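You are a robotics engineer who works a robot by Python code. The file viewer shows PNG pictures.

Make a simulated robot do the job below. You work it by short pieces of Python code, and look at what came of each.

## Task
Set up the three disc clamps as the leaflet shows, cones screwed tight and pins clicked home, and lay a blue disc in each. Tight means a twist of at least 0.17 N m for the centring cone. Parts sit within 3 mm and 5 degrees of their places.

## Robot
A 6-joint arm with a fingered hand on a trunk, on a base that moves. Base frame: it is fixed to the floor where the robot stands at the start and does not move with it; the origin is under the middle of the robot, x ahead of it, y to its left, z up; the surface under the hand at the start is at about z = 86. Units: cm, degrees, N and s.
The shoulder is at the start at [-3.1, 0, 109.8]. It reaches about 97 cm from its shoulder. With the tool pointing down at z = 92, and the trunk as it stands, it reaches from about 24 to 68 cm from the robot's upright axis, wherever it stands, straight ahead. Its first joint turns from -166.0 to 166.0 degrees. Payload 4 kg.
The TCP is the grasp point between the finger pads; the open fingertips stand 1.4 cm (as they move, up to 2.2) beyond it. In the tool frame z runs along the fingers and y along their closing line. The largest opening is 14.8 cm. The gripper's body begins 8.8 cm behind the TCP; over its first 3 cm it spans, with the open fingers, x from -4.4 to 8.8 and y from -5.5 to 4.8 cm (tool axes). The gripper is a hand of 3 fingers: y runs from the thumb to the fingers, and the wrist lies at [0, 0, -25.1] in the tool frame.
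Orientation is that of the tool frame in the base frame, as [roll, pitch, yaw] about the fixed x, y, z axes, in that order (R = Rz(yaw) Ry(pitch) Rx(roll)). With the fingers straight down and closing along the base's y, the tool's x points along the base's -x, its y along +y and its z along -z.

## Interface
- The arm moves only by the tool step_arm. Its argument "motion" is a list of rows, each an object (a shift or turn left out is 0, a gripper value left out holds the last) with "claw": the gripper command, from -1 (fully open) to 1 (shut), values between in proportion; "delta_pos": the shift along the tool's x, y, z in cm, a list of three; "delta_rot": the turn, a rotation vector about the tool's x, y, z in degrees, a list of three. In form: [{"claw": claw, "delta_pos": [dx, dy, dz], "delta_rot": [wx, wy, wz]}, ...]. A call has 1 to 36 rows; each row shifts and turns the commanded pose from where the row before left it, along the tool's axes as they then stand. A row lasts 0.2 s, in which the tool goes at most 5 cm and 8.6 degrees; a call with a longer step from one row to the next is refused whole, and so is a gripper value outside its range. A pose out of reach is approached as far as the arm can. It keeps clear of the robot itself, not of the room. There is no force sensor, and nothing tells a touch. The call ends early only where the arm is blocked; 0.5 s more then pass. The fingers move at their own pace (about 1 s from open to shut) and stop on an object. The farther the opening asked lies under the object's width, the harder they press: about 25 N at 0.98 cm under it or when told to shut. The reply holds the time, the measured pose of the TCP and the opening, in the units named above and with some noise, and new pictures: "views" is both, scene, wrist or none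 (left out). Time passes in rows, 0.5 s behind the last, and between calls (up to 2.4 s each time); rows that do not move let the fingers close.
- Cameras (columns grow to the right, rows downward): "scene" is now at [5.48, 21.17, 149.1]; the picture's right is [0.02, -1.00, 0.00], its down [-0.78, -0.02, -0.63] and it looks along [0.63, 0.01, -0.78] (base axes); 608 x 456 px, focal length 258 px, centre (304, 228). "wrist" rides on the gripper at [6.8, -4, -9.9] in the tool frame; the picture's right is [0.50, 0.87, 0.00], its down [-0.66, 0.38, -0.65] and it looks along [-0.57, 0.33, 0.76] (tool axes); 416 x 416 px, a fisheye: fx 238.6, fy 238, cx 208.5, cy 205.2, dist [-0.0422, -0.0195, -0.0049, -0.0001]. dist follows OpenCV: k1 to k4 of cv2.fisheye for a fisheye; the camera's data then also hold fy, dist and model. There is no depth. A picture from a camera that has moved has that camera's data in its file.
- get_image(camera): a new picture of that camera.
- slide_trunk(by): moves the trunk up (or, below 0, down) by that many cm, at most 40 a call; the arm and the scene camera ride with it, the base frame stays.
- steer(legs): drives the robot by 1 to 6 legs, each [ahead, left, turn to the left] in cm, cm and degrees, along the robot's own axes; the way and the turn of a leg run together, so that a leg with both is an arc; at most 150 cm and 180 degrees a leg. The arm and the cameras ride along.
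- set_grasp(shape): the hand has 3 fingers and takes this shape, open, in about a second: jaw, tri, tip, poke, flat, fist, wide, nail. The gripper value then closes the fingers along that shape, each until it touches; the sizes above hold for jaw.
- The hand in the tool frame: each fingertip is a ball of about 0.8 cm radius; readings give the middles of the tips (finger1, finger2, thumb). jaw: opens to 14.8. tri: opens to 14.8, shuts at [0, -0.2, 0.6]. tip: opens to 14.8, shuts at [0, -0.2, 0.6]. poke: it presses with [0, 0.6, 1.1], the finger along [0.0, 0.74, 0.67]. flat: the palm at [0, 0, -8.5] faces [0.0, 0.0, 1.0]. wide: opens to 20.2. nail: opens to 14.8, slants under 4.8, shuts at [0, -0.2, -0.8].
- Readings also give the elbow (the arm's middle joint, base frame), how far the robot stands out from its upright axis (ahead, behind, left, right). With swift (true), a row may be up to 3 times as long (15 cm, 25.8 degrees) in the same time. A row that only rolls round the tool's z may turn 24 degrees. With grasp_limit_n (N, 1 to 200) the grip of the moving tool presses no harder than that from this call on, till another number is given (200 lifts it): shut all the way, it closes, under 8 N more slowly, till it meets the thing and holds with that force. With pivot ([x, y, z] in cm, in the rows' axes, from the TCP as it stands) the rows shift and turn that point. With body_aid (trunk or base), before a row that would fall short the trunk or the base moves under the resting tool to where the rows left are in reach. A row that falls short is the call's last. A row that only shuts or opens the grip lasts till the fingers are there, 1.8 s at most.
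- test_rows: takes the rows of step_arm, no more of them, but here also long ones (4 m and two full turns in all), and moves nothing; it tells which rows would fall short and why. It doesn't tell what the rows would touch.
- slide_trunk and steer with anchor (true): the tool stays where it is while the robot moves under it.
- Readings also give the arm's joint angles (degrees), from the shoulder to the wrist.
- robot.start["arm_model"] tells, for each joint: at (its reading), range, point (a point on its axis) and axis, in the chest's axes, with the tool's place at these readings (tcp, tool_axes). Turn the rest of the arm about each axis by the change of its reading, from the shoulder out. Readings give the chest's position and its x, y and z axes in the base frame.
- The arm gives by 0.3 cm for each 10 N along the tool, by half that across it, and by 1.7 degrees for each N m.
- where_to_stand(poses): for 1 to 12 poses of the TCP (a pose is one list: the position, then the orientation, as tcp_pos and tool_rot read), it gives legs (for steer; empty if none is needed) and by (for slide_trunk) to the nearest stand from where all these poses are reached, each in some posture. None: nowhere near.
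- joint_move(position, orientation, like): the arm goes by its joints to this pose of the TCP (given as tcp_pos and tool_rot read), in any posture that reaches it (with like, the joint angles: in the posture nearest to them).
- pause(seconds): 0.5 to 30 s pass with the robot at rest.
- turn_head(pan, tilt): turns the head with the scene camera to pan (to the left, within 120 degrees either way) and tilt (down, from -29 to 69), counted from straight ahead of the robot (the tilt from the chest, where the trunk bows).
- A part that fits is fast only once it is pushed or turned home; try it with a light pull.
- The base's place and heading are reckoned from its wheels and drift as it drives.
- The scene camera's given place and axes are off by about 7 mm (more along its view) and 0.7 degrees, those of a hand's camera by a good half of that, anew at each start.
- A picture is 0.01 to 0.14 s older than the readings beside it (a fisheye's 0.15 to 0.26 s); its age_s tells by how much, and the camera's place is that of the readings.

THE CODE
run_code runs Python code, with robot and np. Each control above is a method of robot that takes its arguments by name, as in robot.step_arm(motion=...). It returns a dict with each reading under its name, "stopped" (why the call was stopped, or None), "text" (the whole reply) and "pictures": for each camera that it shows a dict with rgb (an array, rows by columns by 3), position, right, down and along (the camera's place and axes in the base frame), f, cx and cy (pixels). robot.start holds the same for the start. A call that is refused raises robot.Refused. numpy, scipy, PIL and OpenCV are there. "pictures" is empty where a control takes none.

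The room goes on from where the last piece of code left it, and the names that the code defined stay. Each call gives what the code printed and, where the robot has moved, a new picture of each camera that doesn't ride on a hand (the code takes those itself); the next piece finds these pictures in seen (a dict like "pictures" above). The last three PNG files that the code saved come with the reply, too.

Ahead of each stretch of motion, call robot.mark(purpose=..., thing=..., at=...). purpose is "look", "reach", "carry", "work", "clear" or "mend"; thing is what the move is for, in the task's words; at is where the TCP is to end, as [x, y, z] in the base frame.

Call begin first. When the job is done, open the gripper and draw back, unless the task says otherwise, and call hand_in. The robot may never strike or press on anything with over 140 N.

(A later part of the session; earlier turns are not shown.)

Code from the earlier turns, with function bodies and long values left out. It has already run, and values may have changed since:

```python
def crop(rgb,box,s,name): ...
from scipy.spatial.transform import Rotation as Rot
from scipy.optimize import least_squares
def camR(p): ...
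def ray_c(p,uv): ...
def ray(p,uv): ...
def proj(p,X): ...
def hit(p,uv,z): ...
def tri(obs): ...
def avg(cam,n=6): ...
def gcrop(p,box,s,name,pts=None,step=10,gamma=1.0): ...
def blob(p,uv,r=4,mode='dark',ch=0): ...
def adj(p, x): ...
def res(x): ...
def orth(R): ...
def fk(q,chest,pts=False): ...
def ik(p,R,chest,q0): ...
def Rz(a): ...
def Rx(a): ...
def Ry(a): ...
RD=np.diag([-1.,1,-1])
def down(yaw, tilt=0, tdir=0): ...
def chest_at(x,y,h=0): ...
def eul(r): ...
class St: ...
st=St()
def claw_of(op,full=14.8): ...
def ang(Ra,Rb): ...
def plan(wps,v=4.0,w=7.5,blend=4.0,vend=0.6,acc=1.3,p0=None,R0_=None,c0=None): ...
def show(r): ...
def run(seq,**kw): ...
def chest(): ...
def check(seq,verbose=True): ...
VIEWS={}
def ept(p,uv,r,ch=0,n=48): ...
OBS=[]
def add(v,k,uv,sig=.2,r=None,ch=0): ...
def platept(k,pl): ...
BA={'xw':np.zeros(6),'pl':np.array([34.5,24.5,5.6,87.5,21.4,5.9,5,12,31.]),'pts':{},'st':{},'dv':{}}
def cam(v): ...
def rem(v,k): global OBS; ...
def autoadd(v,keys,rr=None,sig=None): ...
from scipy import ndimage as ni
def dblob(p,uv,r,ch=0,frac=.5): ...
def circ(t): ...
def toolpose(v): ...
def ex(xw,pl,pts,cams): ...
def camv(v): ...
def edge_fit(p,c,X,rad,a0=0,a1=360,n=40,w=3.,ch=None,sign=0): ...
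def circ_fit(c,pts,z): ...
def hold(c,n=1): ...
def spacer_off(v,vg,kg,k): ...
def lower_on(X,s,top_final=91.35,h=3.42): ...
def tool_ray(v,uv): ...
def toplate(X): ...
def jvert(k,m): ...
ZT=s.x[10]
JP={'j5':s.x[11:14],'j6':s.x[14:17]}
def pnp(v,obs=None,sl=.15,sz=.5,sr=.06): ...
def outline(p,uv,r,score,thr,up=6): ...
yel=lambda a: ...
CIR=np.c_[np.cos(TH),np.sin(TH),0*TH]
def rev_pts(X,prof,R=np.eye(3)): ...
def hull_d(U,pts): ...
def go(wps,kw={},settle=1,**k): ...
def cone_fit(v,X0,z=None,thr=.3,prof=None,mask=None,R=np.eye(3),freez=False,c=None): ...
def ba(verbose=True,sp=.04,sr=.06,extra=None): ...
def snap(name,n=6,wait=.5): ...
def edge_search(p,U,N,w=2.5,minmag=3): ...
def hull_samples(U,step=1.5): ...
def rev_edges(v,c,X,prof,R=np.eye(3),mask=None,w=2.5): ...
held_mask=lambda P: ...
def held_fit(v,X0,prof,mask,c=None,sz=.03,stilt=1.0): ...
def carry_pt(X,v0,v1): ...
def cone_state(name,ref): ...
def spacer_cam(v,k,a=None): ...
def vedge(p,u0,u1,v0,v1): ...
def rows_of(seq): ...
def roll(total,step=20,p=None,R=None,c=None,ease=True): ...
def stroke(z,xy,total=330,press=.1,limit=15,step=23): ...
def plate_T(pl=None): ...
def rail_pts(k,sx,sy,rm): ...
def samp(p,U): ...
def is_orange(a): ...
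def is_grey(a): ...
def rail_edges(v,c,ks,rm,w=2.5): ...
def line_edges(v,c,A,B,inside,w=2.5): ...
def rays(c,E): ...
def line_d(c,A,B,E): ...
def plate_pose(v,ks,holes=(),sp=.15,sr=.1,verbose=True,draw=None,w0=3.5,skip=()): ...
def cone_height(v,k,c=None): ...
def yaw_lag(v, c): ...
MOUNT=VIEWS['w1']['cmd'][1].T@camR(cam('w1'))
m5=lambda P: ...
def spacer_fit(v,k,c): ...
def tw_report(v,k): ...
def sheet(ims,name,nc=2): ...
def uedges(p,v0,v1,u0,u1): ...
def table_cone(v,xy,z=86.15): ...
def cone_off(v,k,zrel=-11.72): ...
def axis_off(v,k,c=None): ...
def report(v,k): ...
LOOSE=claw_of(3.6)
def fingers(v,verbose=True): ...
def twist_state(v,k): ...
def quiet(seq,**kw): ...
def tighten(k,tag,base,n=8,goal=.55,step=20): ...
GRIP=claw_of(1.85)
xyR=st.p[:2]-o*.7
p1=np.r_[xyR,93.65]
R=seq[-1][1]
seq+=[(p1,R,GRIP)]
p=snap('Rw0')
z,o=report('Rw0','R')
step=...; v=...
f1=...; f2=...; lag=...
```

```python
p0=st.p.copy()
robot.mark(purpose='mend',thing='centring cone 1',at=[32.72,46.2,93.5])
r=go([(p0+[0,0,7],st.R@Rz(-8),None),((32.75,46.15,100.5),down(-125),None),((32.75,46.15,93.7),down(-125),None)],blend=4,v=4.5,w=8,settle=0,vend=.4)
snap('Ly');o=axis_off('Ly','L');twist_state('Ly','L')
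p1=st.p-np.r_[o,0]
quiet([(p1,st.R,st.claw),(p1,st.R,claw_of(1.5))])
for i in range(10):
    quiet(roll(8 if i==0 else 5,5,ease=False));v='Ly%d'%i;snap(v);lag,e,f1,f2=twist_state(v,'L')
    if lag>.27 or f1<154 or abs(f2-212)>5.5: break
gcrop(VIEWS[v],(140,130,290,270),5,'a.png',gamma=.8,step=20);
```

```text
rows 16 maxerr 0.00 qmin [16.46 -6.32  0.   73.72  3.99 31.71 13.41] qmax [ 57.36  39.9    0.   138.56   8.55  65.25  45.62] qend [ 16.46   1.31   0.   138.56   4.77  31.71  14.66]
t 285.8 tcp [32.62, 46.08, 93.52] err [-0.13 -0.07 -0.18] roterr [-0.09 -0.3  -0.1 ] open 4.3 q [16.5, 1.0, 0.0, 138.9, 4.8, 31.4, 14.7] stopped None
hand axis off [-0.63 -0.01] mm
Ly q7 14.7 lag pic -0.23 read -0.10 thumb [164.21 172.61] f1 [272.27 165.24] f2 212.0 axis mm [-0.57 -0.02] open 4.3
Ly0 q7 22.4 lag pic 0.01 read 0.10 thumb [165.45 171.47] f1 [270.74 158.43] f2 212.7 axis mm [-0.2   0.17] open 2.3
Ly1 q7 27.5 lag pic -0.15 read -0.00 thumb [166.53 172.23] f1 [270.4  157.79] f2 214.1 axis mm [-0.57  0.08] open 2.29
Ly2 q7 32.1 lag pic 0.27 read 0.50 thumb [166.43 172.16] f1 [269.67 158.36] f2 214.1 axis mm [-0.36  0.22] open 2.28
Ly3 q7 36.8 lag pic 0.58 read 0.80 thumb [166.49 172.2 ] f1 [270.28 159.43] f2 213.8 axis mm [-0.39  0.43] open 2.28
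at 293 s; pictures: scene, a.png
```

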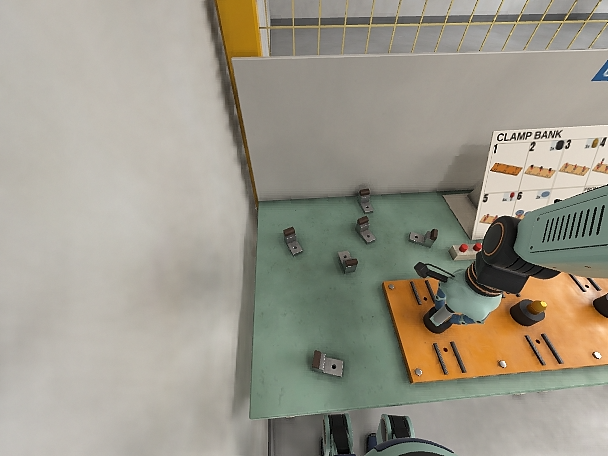

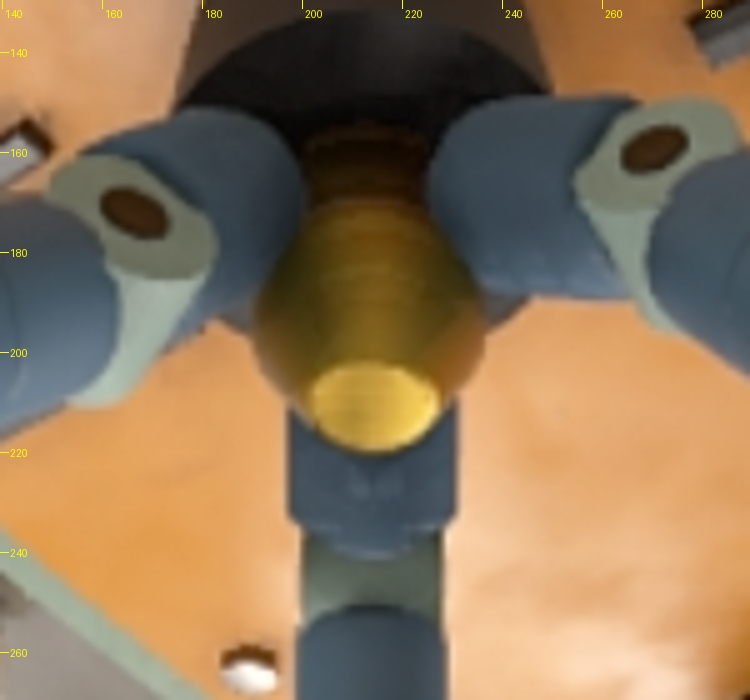

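```python
JM=np.array([-1.83,2.2,3.07,3.49,4.44,1.05,3.55,4.45,5.0,2.97])
def jaw_model(m):
    s0,s1,s2,s3,s4,hf,hs,h2,h3,w=m
    prof=[(s0,0),(s0,hf),(s1,hf),(s1,hs),(s2,hs),(s2,h2),(s3,h3),(s4,h3),(s4,hs),(s4,0)]
    E=[]
    for i,(a,b) in enumerate(prof):
        a2,b2=prof[(i+1)%len(prof)]
        E.append(((a,-w/2,b),(a,w/2,b)))
        for t in(-w/2,w/2): E.append(((a,t,b),(a2,t,b2)))
    for t in(-w/2,w/2): E.append(((s2,t,hs),(s4,t,hs)))
    return np.array(E)
def jaw_inside(P,m,eps=.02):
    s0,s1,s2,s3,s4,hf,hs,h2,h3,w=m;s,t,z=P[...,0],P[...,1],P[...,2]
    top=np.where(s<s1+eps,hf,np.where(s<s2+eps,hs,np.minimum(h3,h2+(s-s2)*(h3-h2)/(s3-s2))))
    return (np.abs(t)<w/2-eps)&(s>s0+eps)&(s<s4-eps)&(z>eps)&(z<top-eps)
def jaw_samples(c,X,R,m,step=2.):
    E=jaw_model(m);cl=R.T@(c['position']-X);out=[]
    for i,(a,b) in enumerate(E):
        L=np.linalg.norm(proj(c,X+R@a)-proj(c,X+R@b));n=int(L/step)
        if n<2: continue
        t=(np.arange(n)+.5)/n;t=t[(t*L>1.5)&((1-t)*L>1.5)]
        if not len(t): continue
        P=a+(b-a)*t[:,None];d=cl-P;d/=np.linalg.norm(d,axis=1)[:,None]
        vis=~jaw_inside(P[:,None,:]+d[:,None,:]*np.r_[np.arange(.05,1,.05),np.arange(1,9,.15)][None,:,None],m).any(1)
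        out+=[(i,tt) for tt in t[vis]]
    return np.array([o[0] for o in out],int),np.array([o[1] for o in out])
def is_finger(a):
    return (a[:,2]>1.13*a[:,0]+3)
def jaw_edges(v,c,X,R,m,w=2.5,mask=None,minmag=2.5):
    I,T=jaw_samples(c,X,R,m);E=jaw_model(m)
    if len(I)==0: return I,np.zeros((0,2))
    P3=X+(E[I,0]+(E[I,1]-E[I,0])*T[:,None])@R.T;D3=(E[I,1]-E[I,0])@R.T
    U=proj(c,P3);Tg=proj(c,P3+D3*.01)-U;Tg/=np.linalg.norm(Tg,axis=1)[:,None];N=np.c_[Tg[:,1],-Tg[:,0]]
    k=(U.min(1)>4)&(U.max(1)<411)&(np.hypot(*(U-208).T)<236)
    if mask is not None: k&=mask(U)
    I,U,N=I[k],U[k],N[k]
    if len(I)==0: return I,np.zeros((0,2))
    Ed,ok=edge_search(VIEWS[v],U,N,w,minmag=minmag)
    ok&=~is_finger(samp(VIEWS[v],Ed+2*N))&~is_finger(samp(VIEWS[v],Ed-2*N))
    return I[ok],Ed[ok]
def jaw_res(c,X,R,m,I,Ed):
    E=jaw_model(m);A=X+E[I,0]@R.T-c['position'];B=X+E[I,1]@R.T-c['position'];n=np.cross(A,B);n/=np.linalg.norm(n,axis=1)[:,None]
    return (rays(c,Ed)*n).sum(1)*238
def finger_mask(v,grow=3):
    a=VIEWS[v]['rgb'].astype(float);m=(a[...,2]>1.15*a[...,0]+3)
    m=ni.binary_opening(m,iterations=2);m=ni.binary_dilation(ni.binary_closing(m,iterations=9),iterations=grow)
    return lambda U:~m[np.clip(U[:,1].round().astype(int),0,415),np.clip(U[:,0].round().astype(int),0,415)]
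def jaw_table(vs,x0,z=None,m=None,free_z=False,cams=None,ws=(4,2.5,2,1.5),verbose=True):
    m=JM if m is None else m;z=ZT if z is None else z;x=np.r_[x0,z];cams=cams or {v:camv(v) for v in vs};M={v:finger_mask(v) for v in vs}
    for w in ws:
        D={v:jaw_edges(v,cams[v],x[[0,1,3]],Rz(x[2]),m,w,M[v]) for v in vs};D={v:d for v,d in D.items() if len(d[0])}
        f=lambda x:np.concatenate([jaw_res(cams[v],x[[0,1,3]],Rz(x[2]),m,*d) for v,d in D.items()]+[[(x[3]-z)/(.3 if free_z else .002)]])
        s=least_squares(f,x,loss='cauchy',f_scale=.4);x=s.x
    if verbose: print(vs,x,'n',len(s.fun),'med %.2f'%np.median(np.abs(s.fun)))
    return x,D
ZT=86.15
def scan_yaw(v,xy):
    best=[]
    for a in range(-180,180,6):
        I,Ed=jaw_edges(v,camv(v),np.r_[xy,ZT],Rz(a),JM,2,None,minmag=8)
        best.append(((np.abs(jaw_res(camv(v),np.r_[xy,ZT],Rz(a),JM,I,Ed))<1).sum() if len(I) else 0,a))
    return sorted(best)[-3:]
JV={'j1':['sp1_pre','sp1_grasp','c1_pre','Lc_hi2'],'j2':['w1','c1_pre','c3_pre'],'j3':['w1','c2_pre'],'j4':['w1','c1_pre','c2_pre'],'j5':['sp3_pre','c2_pre','w1'],'j6':['sp3_pre','L_hi','L_lo']}
for j,vs in JV.items():
    xy=BA['pts'][j][:2];sc=scan_yaw(vs[0],xy);x,D=jaw_table(vs,np.r_[xy,sc[-1][1]]);JP[j]=x[:3];print(j,sc)
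```

```text
['sp1_pre', 'sp1_grasp', 'c1_pre', 'Lc_hi2'] [23.38 69.83 79.58 86.15] n 723 med 0.26
j1 [(np.int64(76), 72), (np.int64(113), 84), (np.int64(171), 78)]
['w1', 'c1_pre', 'c3_pre'] [53.51 79.17 28.16 86.08] n 386 med 0.37
j2 [(np.int64(47), 36), (np.int64(51), 24), (np.int64(56), 30)]
['w1', 'c2_pre'] [  50.77   65.13 -166.23   86.15] n 181 med 0.27
j3 [(np.int64(60), -174), (np.int64(65), -162), (np.int64(71), -168)]
['w1', 'c1_pre', 'c2_pre'] [58.01 57.77 27.08 86.15] n 307 med 0.31
j4 [(np.int64(48), 18), (np.int64(55), 24), (np.int64(55), 30)]
['sp3_pre', 'c2_pre', 'w1'] [69.78 56.43 15.1  86.15] n 398 med 0.39
j5 [(np.int64(65), 24), (np.int64(105), 12), (np.int64(108), 18)]
['sp3_pre', 'L_hi', 'L_lo'] [  57.98   43.73 -110.78   86.15] n 334 med 0.31
j6 [(np.int64(76), 66), (np.int64(108), -108), (np.int64(110), -114)]
at 293 s; pictures: none, as the robot has not moved
```

```python
JS=list(JV);x=np.r_[JM,ZT,np.ravel([JP[j] for j in JS])]
CM_={v:camv(v) for vs in JV.values() for v in vs};MK={v:finger_mask(v) for v in CM_};VL=list(CM_)
x=np.r_[x,np.zeros(3*len(VL))]
def shift(c,d): q=dict(c);q['position']=c['position']+d;return q
for w in (2.,1.5,1.5):
    def pose(x,i): return np.r_[x[11+3*i:13+3*i],x[10]],Rz(x[13+3*i])
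    def cx(x,v): return shift(CM_[v],x[29+3*VL.index(v):32+3*VL.index(v)])
    D={(v,i):jaw_edges(v,cx(x,v),*pose(x,i),x[:10],w,MK[v]) for i,j in enumerate(JS) for v in JV[j]}
    f=lambda x:np.concatenate([jaw_res(cx(x,v),*pose(x,i),x[:10],*d) for (v,i),d in D.items() if len(d[0])]+[x[29:]/.02]+[(proj(cx(x,o[0]),pose(x,JS.index(o[1]))[0]+[0,0,x[5]])-o[2])*3 for o in OBS if o[1] in JS and o[0] in VL])
    s=least_squares(f,x,loss='cauchy',f_scale=.4,max_nfev=12);x=s.x;print(x[:11],np.median(np.abs(s.fun)))
JM=x[:10].copy();ZT=x[10]
for i,j in enumerate(JS): JP[j]=x[11+3*i:14+3*i].copy()
print(JP)
def jaw_grasp_pose(jp,zt=None):
    zt=ZT if zt is None else zt
    return np.r_[jp[:2],zt]+Rz(jp[2])@[(JM[1]+JM[4])/2,-.12,2.5+.55+.15],down(jp[2])
p0=st.p.copy();pg,Rg=jaw_grasp_pose(JP['j3']);print(pg)
robot.mark(purpose='clear',thing='centring cone 1',at=[p0[0],p0[1],99])
r=run(hold(claw_of(4.3)))
robot.mark(purpose='reach',thing='jaw 1',at=list(pg))
r=go([(p0+[0,0,6],None,None),(np.r_[pg[:2],99.5],Rg,None),(np.r_[pg[:2],94.5],Rg,claw_of(4.6))],blend=4,v=4.5,w=8,settle=0)
p=snap('j3_pre');x,D=jaw_table(['j3_pre'],JP['j3'],free_z=True)
gcrop(p,(100,20,320,260),5,'a.png',gamma=.8,step=20,pts=D['j3_pre'][1])
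```

```text
[-1.78  2.2   3.1   3.46  4.48  1.14  3.54  4.54  5.    2.97 86.12] 0.1770062279212919
[-1.78  2.2   3.1   3.46  4.48  1.15  3.54  4.54  5.    2.97 86.12] 0.17752748532381113
[-1.78  2.2   3.1   3.46  4.48  1.15  3.54  4.54  5.    2.97 86.12] 0.17586047026846308
{'j5': array([69.72, 56.43, 15.12]), 'j6': array([  57.93,   43.75, -110.86]), 'j1': array([23.38, 69.8 , 79.58]), 'j2': array([53.53, 79.07, 27.44]), 'j3': array([  50.79,   65.16, -166.29]), 'j4': array([58.02, 57.76, 26.8 ])}
[47.52 64.48 89.32]
t 294.9 tcp [32.7, 46.2, 93.46] err [-0.11  0.05 -0.24] roterr [ 0.03  0.14 -0.  ] open 4.26 q [16.5, 1.3, 0.0, 138.6, 4.8, 31.8, 37.5] stopped None
rows 11 maxerr 0.00 qmin [-13.03  -5.24   0.   109.67  -2.88  34.16  37.94] qmax [ 16.68  17.02   0.   137.84   4.48  49.56  91.14] qend [-12.92  17.02   0.   110.92  -2.88  43.44  91.14]
t 297.5 tcp [47.43, 64.43, 94.2] err [-0.09 -0.05 -0.3 ] roterr [-0.17 -0.14  0.19] open 4.42 q [-13.1, 16.9, 0.0, 111.3, -3.2, 43.1, 91.4] stopped None
['j3_pre'] [  50.83   65.17 -166.46   86.06] n 252 med 0.31
at 298 s; pictures: scene, a.png
```

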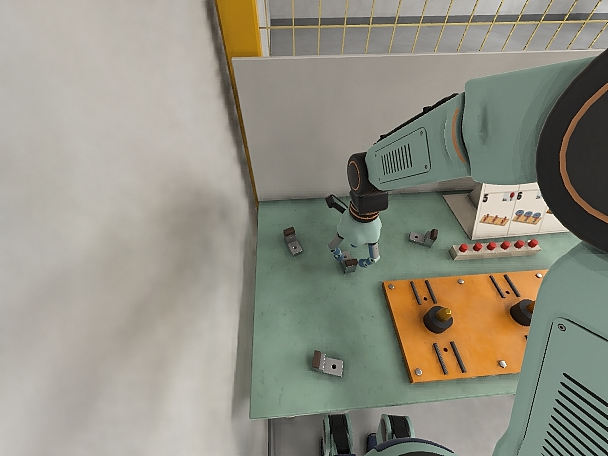

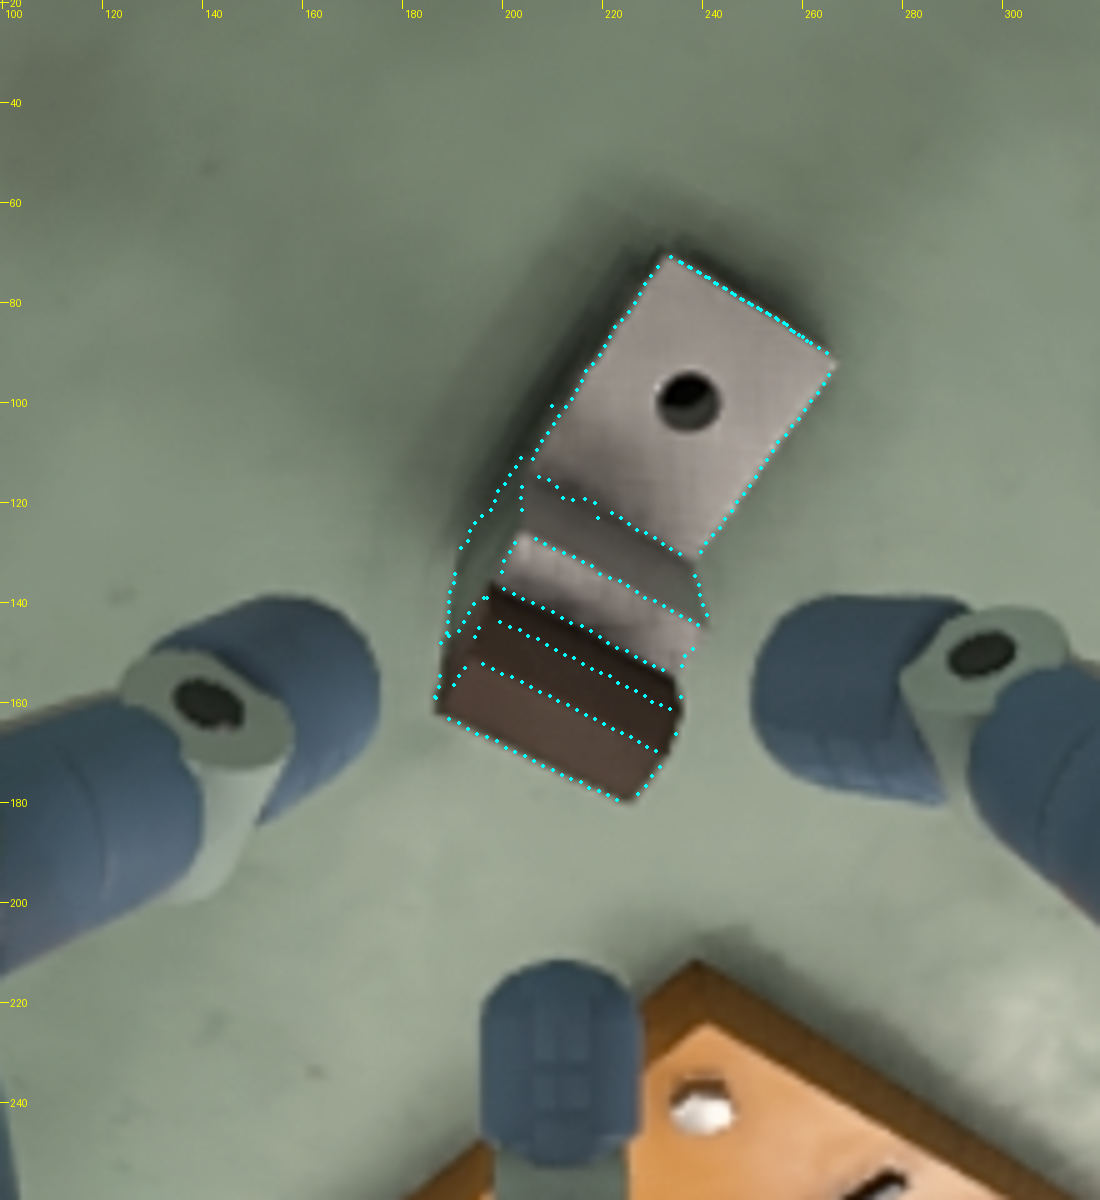

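```python
JP['j3']=x[:3].copy();pg,Rg=jaw_grasp_pose(JP['j3'])
seq=plan([(pg+[.05,.03,.05],Rg,claw_of(4.4))],v=2.2)
seq+=[(seq[-1][0],Rg,claw_of(3.3)),(seq[-1][0],Rg,claw_of(2.3))]
r=run(seq,grasp_limit_n=200)
p=snap('j3_grasp');print(p['tips'].tolist())
def jaw_free(v,X0,R0,c=None,st_=.15,sr=2.,sz=None,ws=(5,3,2,1.5),verbose=True):
    c=c or camv(v);M=finger_mask(v);x=np.zeros(6);sz=sz or st_
    pose=lambda x:(X0+x[:3],Rot.from_rotvec(np.radians(x[3:])).as_matrix()@R0)
    for w in ws:
        d=jaw_edges(v,c,*pose(x),JM,w,M)
        try:
            X,R=pose(x);O=X+R@[0,0,JM[5]];uv=proj(c,O)
            h=hole_edges(v,c,O,R,max(w,2.))
        except Exception as e: h=None
        def f(x):
            X,R=pose(x);r=[jaw_res(c,X,R,JM,*d)/.6]
            if h is not None and len(h)>8: r.append(hull_d(proj(c,X+(CIR*HR+[0,0,JM[5]])@R.T),h)/.6)
            return np.concatenate(r+[x[:3]/[st_,st_,sz]*2,x[3:]/sr*2])
        s=least_squares(f,x,loss='cauchy',f_scale=.7);x=s.x
    X,R=pose(x)
    if verbose: print(v,'jaw',X,'ypr',Rot.from_matrix(R).as_euler('ZYX',degrees=True),'moved',x,'n',len(d[0]),'med %.2f'%(np.median(np.abs(s.fun))*.6))
    return X,R,(d[1] if h is None else np.vstack([d[1],h]))
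HR=.43
def hole_edges(v,c,O,R,w):
    P,N=hull_samples(proj(c,O+(CIR*HR)@R.T),1.5);E,ok=edge_search(VIEWS[v],P,N,w,minmag=4);return E[ok]
Xg,Rj,E=jaw_free('j3_grasp',np.r_[JP['j3'][:2],ZT],Rz(JP['j3'][2]),st_=.3,sz=.08)
print('in tool',p['R'].T@(Xg-p['tcp']))
gcrop(p,(100,40,330,280),5,'a.png',gamma=.8,step=20,pts=E)
```

```text
t 300.6 tcp [47.5, 64.48, 89.17] err [-0.11 -0.06 -0.2 ] roterr [-0.29 -0.07 -0.14] open 2.54 q [-12.8, 22.5, 0.0, 112.6, -3.6, 36.3, 92.2] stopped None
[[1.76, 0.95, 0.5], [-1.65, 0.94, 0.5], [-0.02, -1.72, 0.53]]
j3_grasp jaw [50.88 65.03 86.17] ypr [-166.31    0.64   -1.27] moved [ 0.05 -0.14  0.04  1.38 -0.32  0.15] n 298 med 0.27
in tool [3.41 0.23 3.02]
at 301 s; pictures: scene, a.png
```

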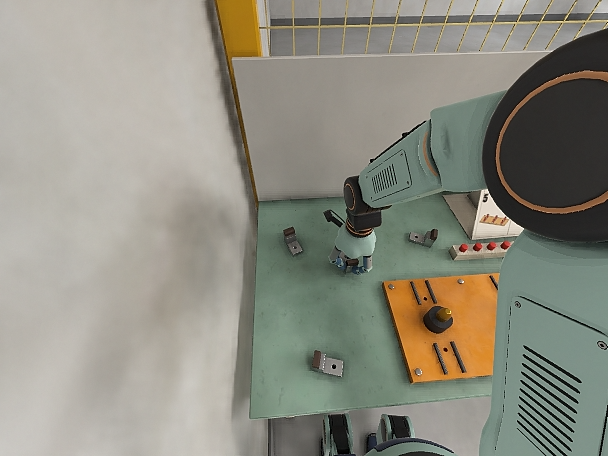

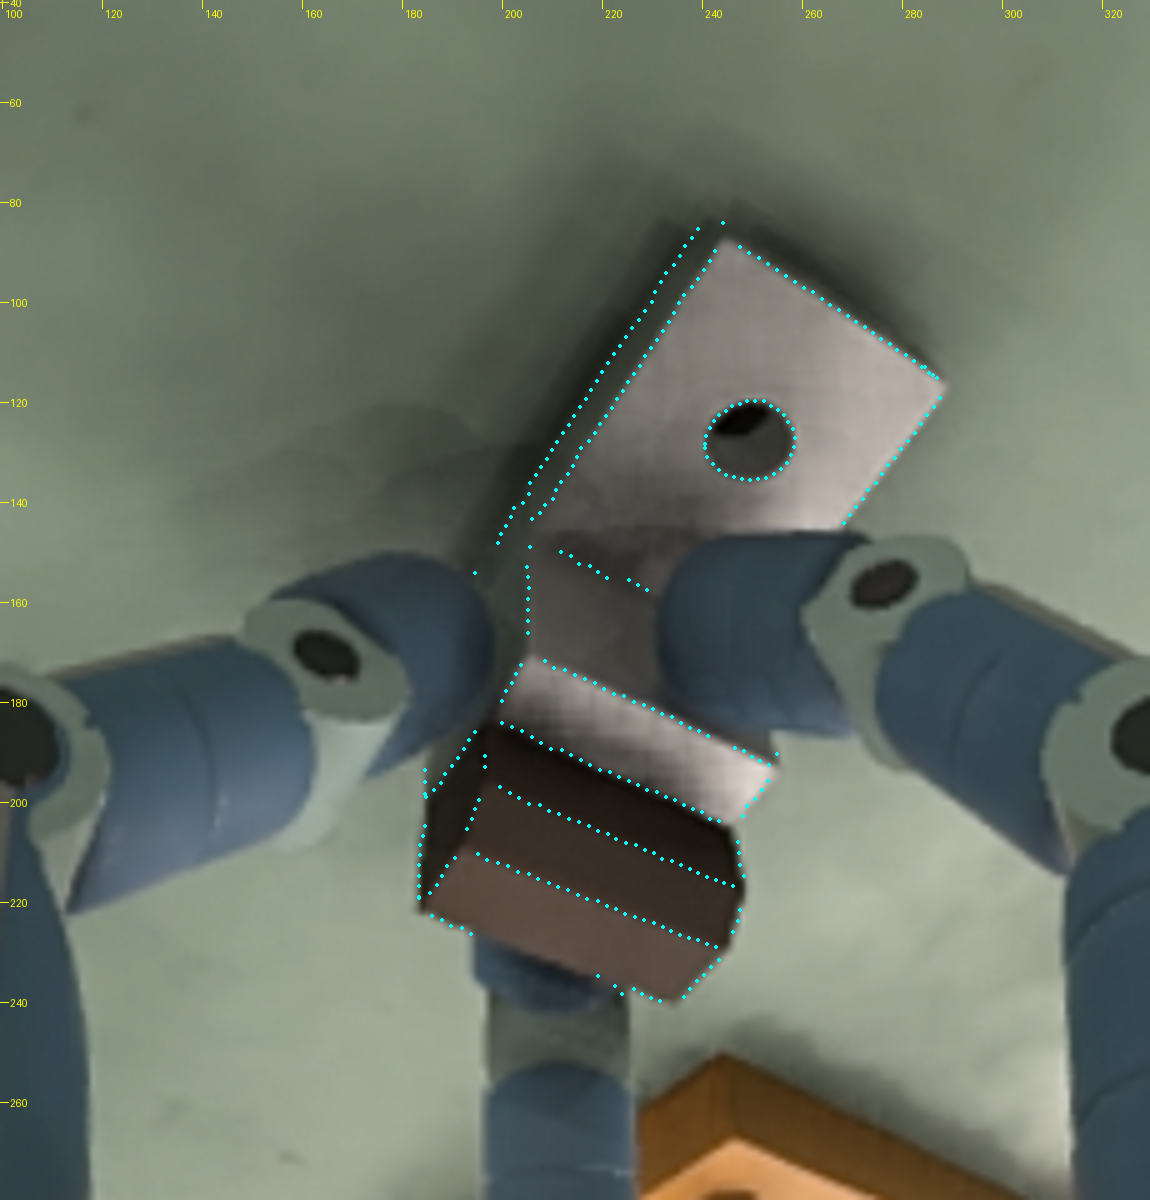

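```python
def jaw_target(k):
    X=platept(k,BA['pl']);a=BA['pl'][2]+(0 if k[1]=='f' else -180);return X,a
Xt,at=jaw_target('Rn');pt,Rt=jaw_grasp_pose(np.r_[Xt[:2],at],Xt[2])
robot.mark(purpose='carry',thing='jaw 1',at=list(pt))
r=go([(st.p+[0,0,2.5],None,None)],v=1.2,settle=0)
p=snap('j3_lift');print(p['tips'].tolist())
def carry_pose(X,R,c0,c1):
    Q=camR(c1)@camR(c0).T;return c1['position']+Q@(X-c0['position']),Q@R
X0,R0_=carry_pose(Xg,Rj,camv('j3_grasp'),camv('j3_lift'))
Xl,Rl,E=jaw_free('j3_lift',X0,R0_,st_=.3,sr=5)
gcrop(p,(100,40,330,280),5,'a.png',gamma=.8,step=20,pts=E)
```

```text
rows 3 maxerr 0.00 qmin [-12.83  19.86   0.   111.66  -3.2   37.64  91.49] qmax [-12.76  21.64   0.   112.11  -3.07  39.86  91.6 ] qend [-12.83  19.86   0.   111.66  -3.07  39.86  91.49]
t 302.2 tcp [47.47, 64.59, 91.77] err [-0.14  0.05 -0.1 ] roterr [-0.29 -0.07 -0.14] open 2.5 q [-12.9, 19.7, 0.0, 112.0, -3.4, 39.7, 92.0] stopped None
[[1.82, 1.09, 0.45], [-1.72, 0.98, 0.48], [0.08, -1.76, 0.58]]
j3_lift jaw [50.85 64.62 88.27] ypr [-167.02   -1.09    4.5 ] moved [ 0.02 -0.43 -0.29 -6.06  0.38 -0.65] n 295 med 0.32
at 303 s; pictures: scene, a.png
```

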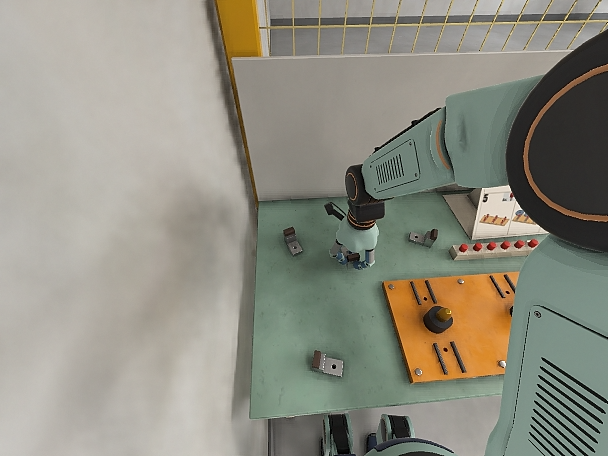

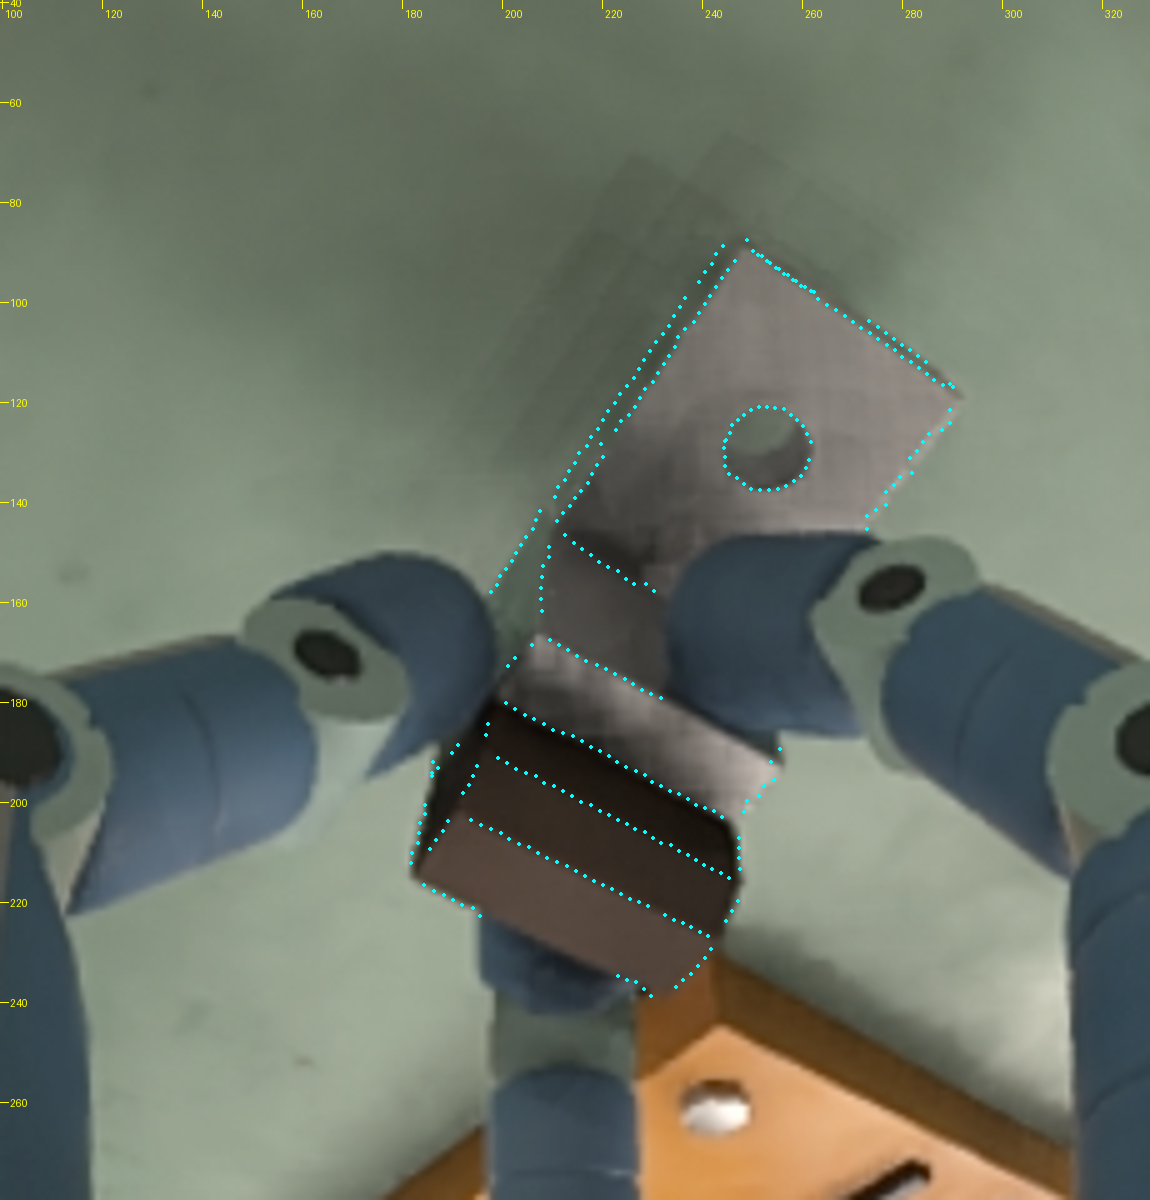

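```python
robot.mark(purpose='mend',thing='jaw 1',at=list(st.p-[0,0,2.5]))
seq=plan([(st.p-[0,0,2.5],None,None)],v=1.2,vend=.3)
seq+=[(seq[-1][0],st.R,claw_of(1.7))]
r=run(seq)
p=snap('j3_grasp2');print(p['tips'].tolist());fingers('j3_grasp2')
Xg,Rj,E=jaw_free('j3_grasp2',Xg,Rj,st_=.3,sz=.08,sr=4);print('in tool',p['R'].T@(Xg-p['tcp']))
gcrop(p,(100,40,330,280),4,'b.png',gamma=.8,step=20,pts=E)
robot.mark(purpose='carry',thing='jaw 1',at=list(pt))
r=go([(st.p+[0,0,2.5],None,None)],v=1.2,settle=0)
p=snap('j3_lift2');print(p['tips'].tolist())
X0,R0_=carry_pose(Xg,Rj,camv('j3_grasp2'),camv('j3_lift2'))
Xl,Rl,E=jaw_free('j3_lift2',X0,R0_,st_=.3,sr=5)
gcrop(p,(100,40,330,280),4,'a.png',gamma=.8,step=20,pts=E)
```

```text
t 304.3 tcp [47.53, 64.52, 89.19] err [-0.08 -0.02 -0.18] roterr [-0.29 -0.07 -0.14] open 2.4 q [-12.8, 22.5, 0.0, 112.6, -3.6, 36.3, 92.3] stopped None
[[1.71, 0.79, 0.38], [-1.62, 0.78, 0.36], [0.01, -1.28, 0.18]]
j3_grasp2 thumb [171.18 175.09] f1 [274.   155.97] f2 u 211.10 capdist 102.8
j3_grasp2 jaw [50.91 64.74 86.02] ypr [-166.48    0.87   -1.33] moved [ 0.03 -0.29 -0.14  0.12 -0.21 -0.17] n 278 med 0.24
in tool [3.33 0.55 3.18]
rows 3 maxerr 0.00 qmin [-12.85  19.87   0.   111.66  -3.2   37.64  91.5 ] qmax [-12.77  21.65   0.   112.1   -3.07  39.86  91.62] qend [-12.85  19.87   0.   111.66  -3.07  39.86  91.5 ]
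t 305.9 tcp [47.61, 64.61, 91.77] err [ 0.    0.07 -0.1 ] roterr [-0.29 -0.07 -0.14] open 2.32 q [-12.9, 19.7, 0.0, 111.9, -3.4, 39.8, 92.0] stopped None
[[1.71, 0.88, 0.5], [-1.62, 0.93, 0.54], [0.01, -1.28, 0.28]]
j3_lift2 jaw [51.01 64.63 88.55] ypr [-167.06    0.01   -2.02] moved [-0.04 -0.06 -0.08  0.38  1.13 -0.55] n 282 med 0.28
at 306 s; pictures: scene, b.png, a.png
```

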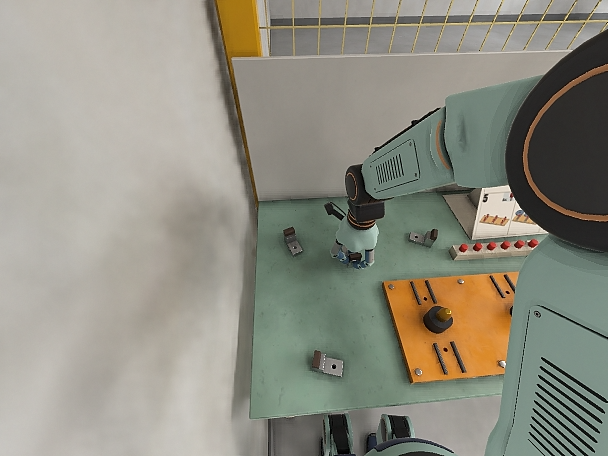

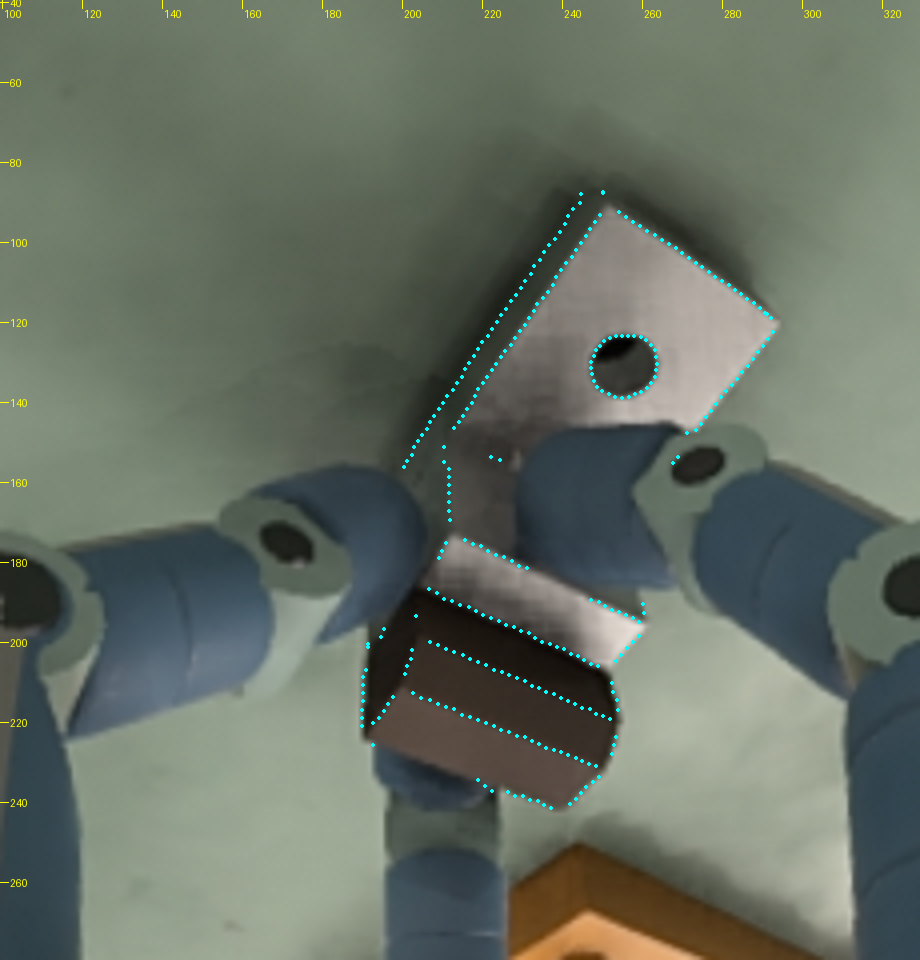

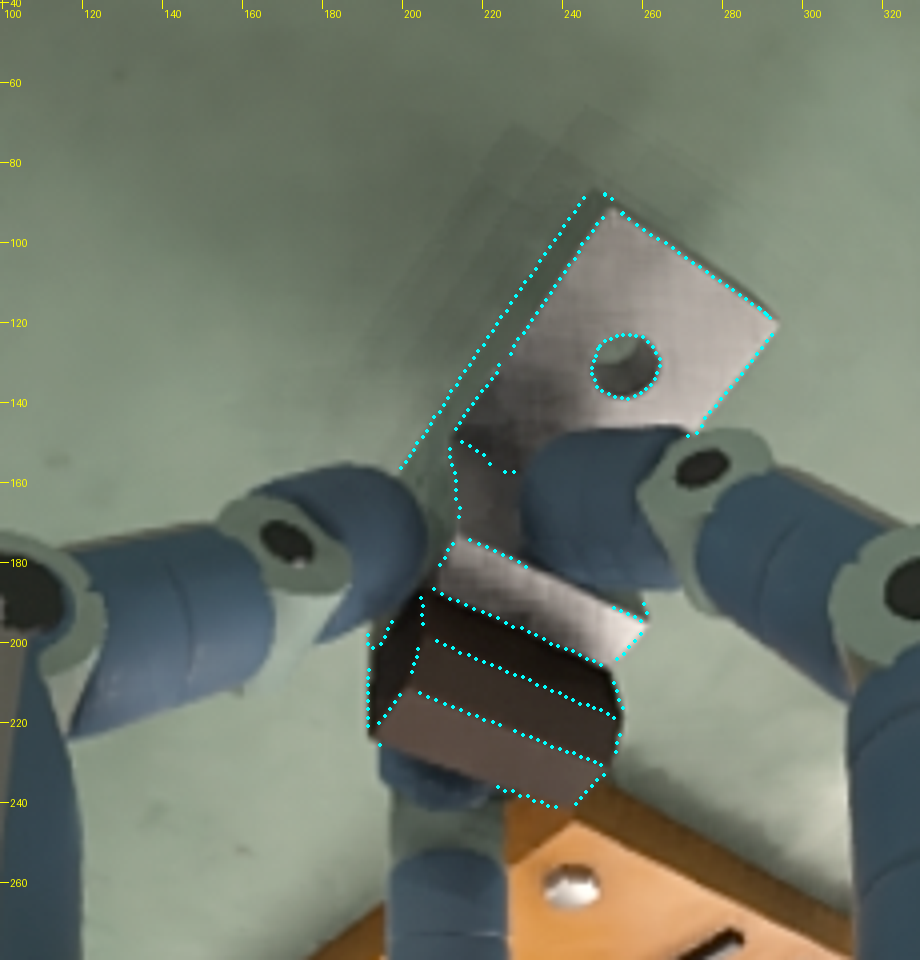

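```python
def in_hand(v,X,R,c=None):
    """jaw pose relative to the commanded tool pose, through the camera"""
    c=c or camv(v);Rc=camR(c);return Rc.T@(X-c['position']),Rc.T@R
CAM_T=np.array([6.55,-3.88,-9.72])   # camera in the commanded tool frame (mean of plate fits)
def hand_for(Xc,Rc,Xt,Rt,level=True):
    Xh=CAM_T+MOUNT@Xc;Rh=MOUNT@Rc
    R=Rt@Rh.T
    if level:
        a=np.degrees(np.arctan2((R@RD.T)[1,0],(R@RD.T)[0,0]));R=down(a)
    return Xt-R@Xh,R
JC=in_hand('j3_lift2',Xl,Rl)
pt,Rt=hand_for(*JC,Xt+[0,0,1.3],Rz(at));print(pt)
r=go([(np.r_[st.p[:2],101],None,None),(np.r_[pt[:2],101.5],Rt,None),(pt,Rt,None)],blend=5,v=4.2,settle=0,vend=.4)
def jaw_vs_plate(v,k,JC,draw=True,holes=()):
    c=plate_pose(v,k[0],holes=holes,sr=.15,draw='b.png' if draw else None)
    X,R,E=jaw_free(v,c['position']+camR(c)@JC[0],camR(c)@JC[1],c=c,st_=.15,sr=2,ws=(3,2,1.5))
    Xt,at=jaw_target(k);d=Rz(-at)@(X-Xt);ypr=Rot.from_matrix(Rz(-at)@R).as_euler('ZYX',degrees=True)
    print('  offset s,t,z (cm)',d,'ypr',ypr,'cam in cmd',VIEWS[v]['cmd'][1].T@(c['position']-VIEWS[v]['cmd'][0]))
    gcrop(VIEWS[v],(100,40,330,280),5,'a.png',gamma=.8,step=20,pts=E)
    return X,R,d,ypr,c
p=snap('Rn_hov');X,R,d,ypr,c=jaw_vs_plate('Rn_hov','Rn',JC)
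```

```text
[27.37  4.3  92.69]
rows 23 maxerr 0.00 qmin [-13.     2.86   0.    86.35  -2.98  41.49  13.01] qmax [ 65.71  35.77   0.   119.56  10.23  60.53  91.42] qend [65.01 35.77  0.   89.05 10.23 51.85 13.01]
t 311.6 tcp [27.28, 4.47, 92.36] err [-0.09  0.17 -0.33] roterr [ 0.01 -0.1   0.03] open 2.37 q [65.2, 35.8, 0.0, 89.4, 10.5, 51.5, 12.6] stopped None
plate_pose Rn_hov [ 0.15 -0.03 -0.04 -0.09 -0.01 -0.03] n 31 90 med 0.12 []
Rn_hov jaw [30.68  3.87 89.16] ypr [-175.59   -0.85   -1.23] moved [-0.01 -0.14 -0.06 -1.05  0.81 -1.09] n 295 med 0.27
  offset s,t,z (cm) [ 0.3  -0.07  1.14] ypr [-1.12 -0.85 -1.23] cam in cmd [ 6.28 -4.1  -9.62]
at 312 s; pictures: scene, b.png, a.png
```

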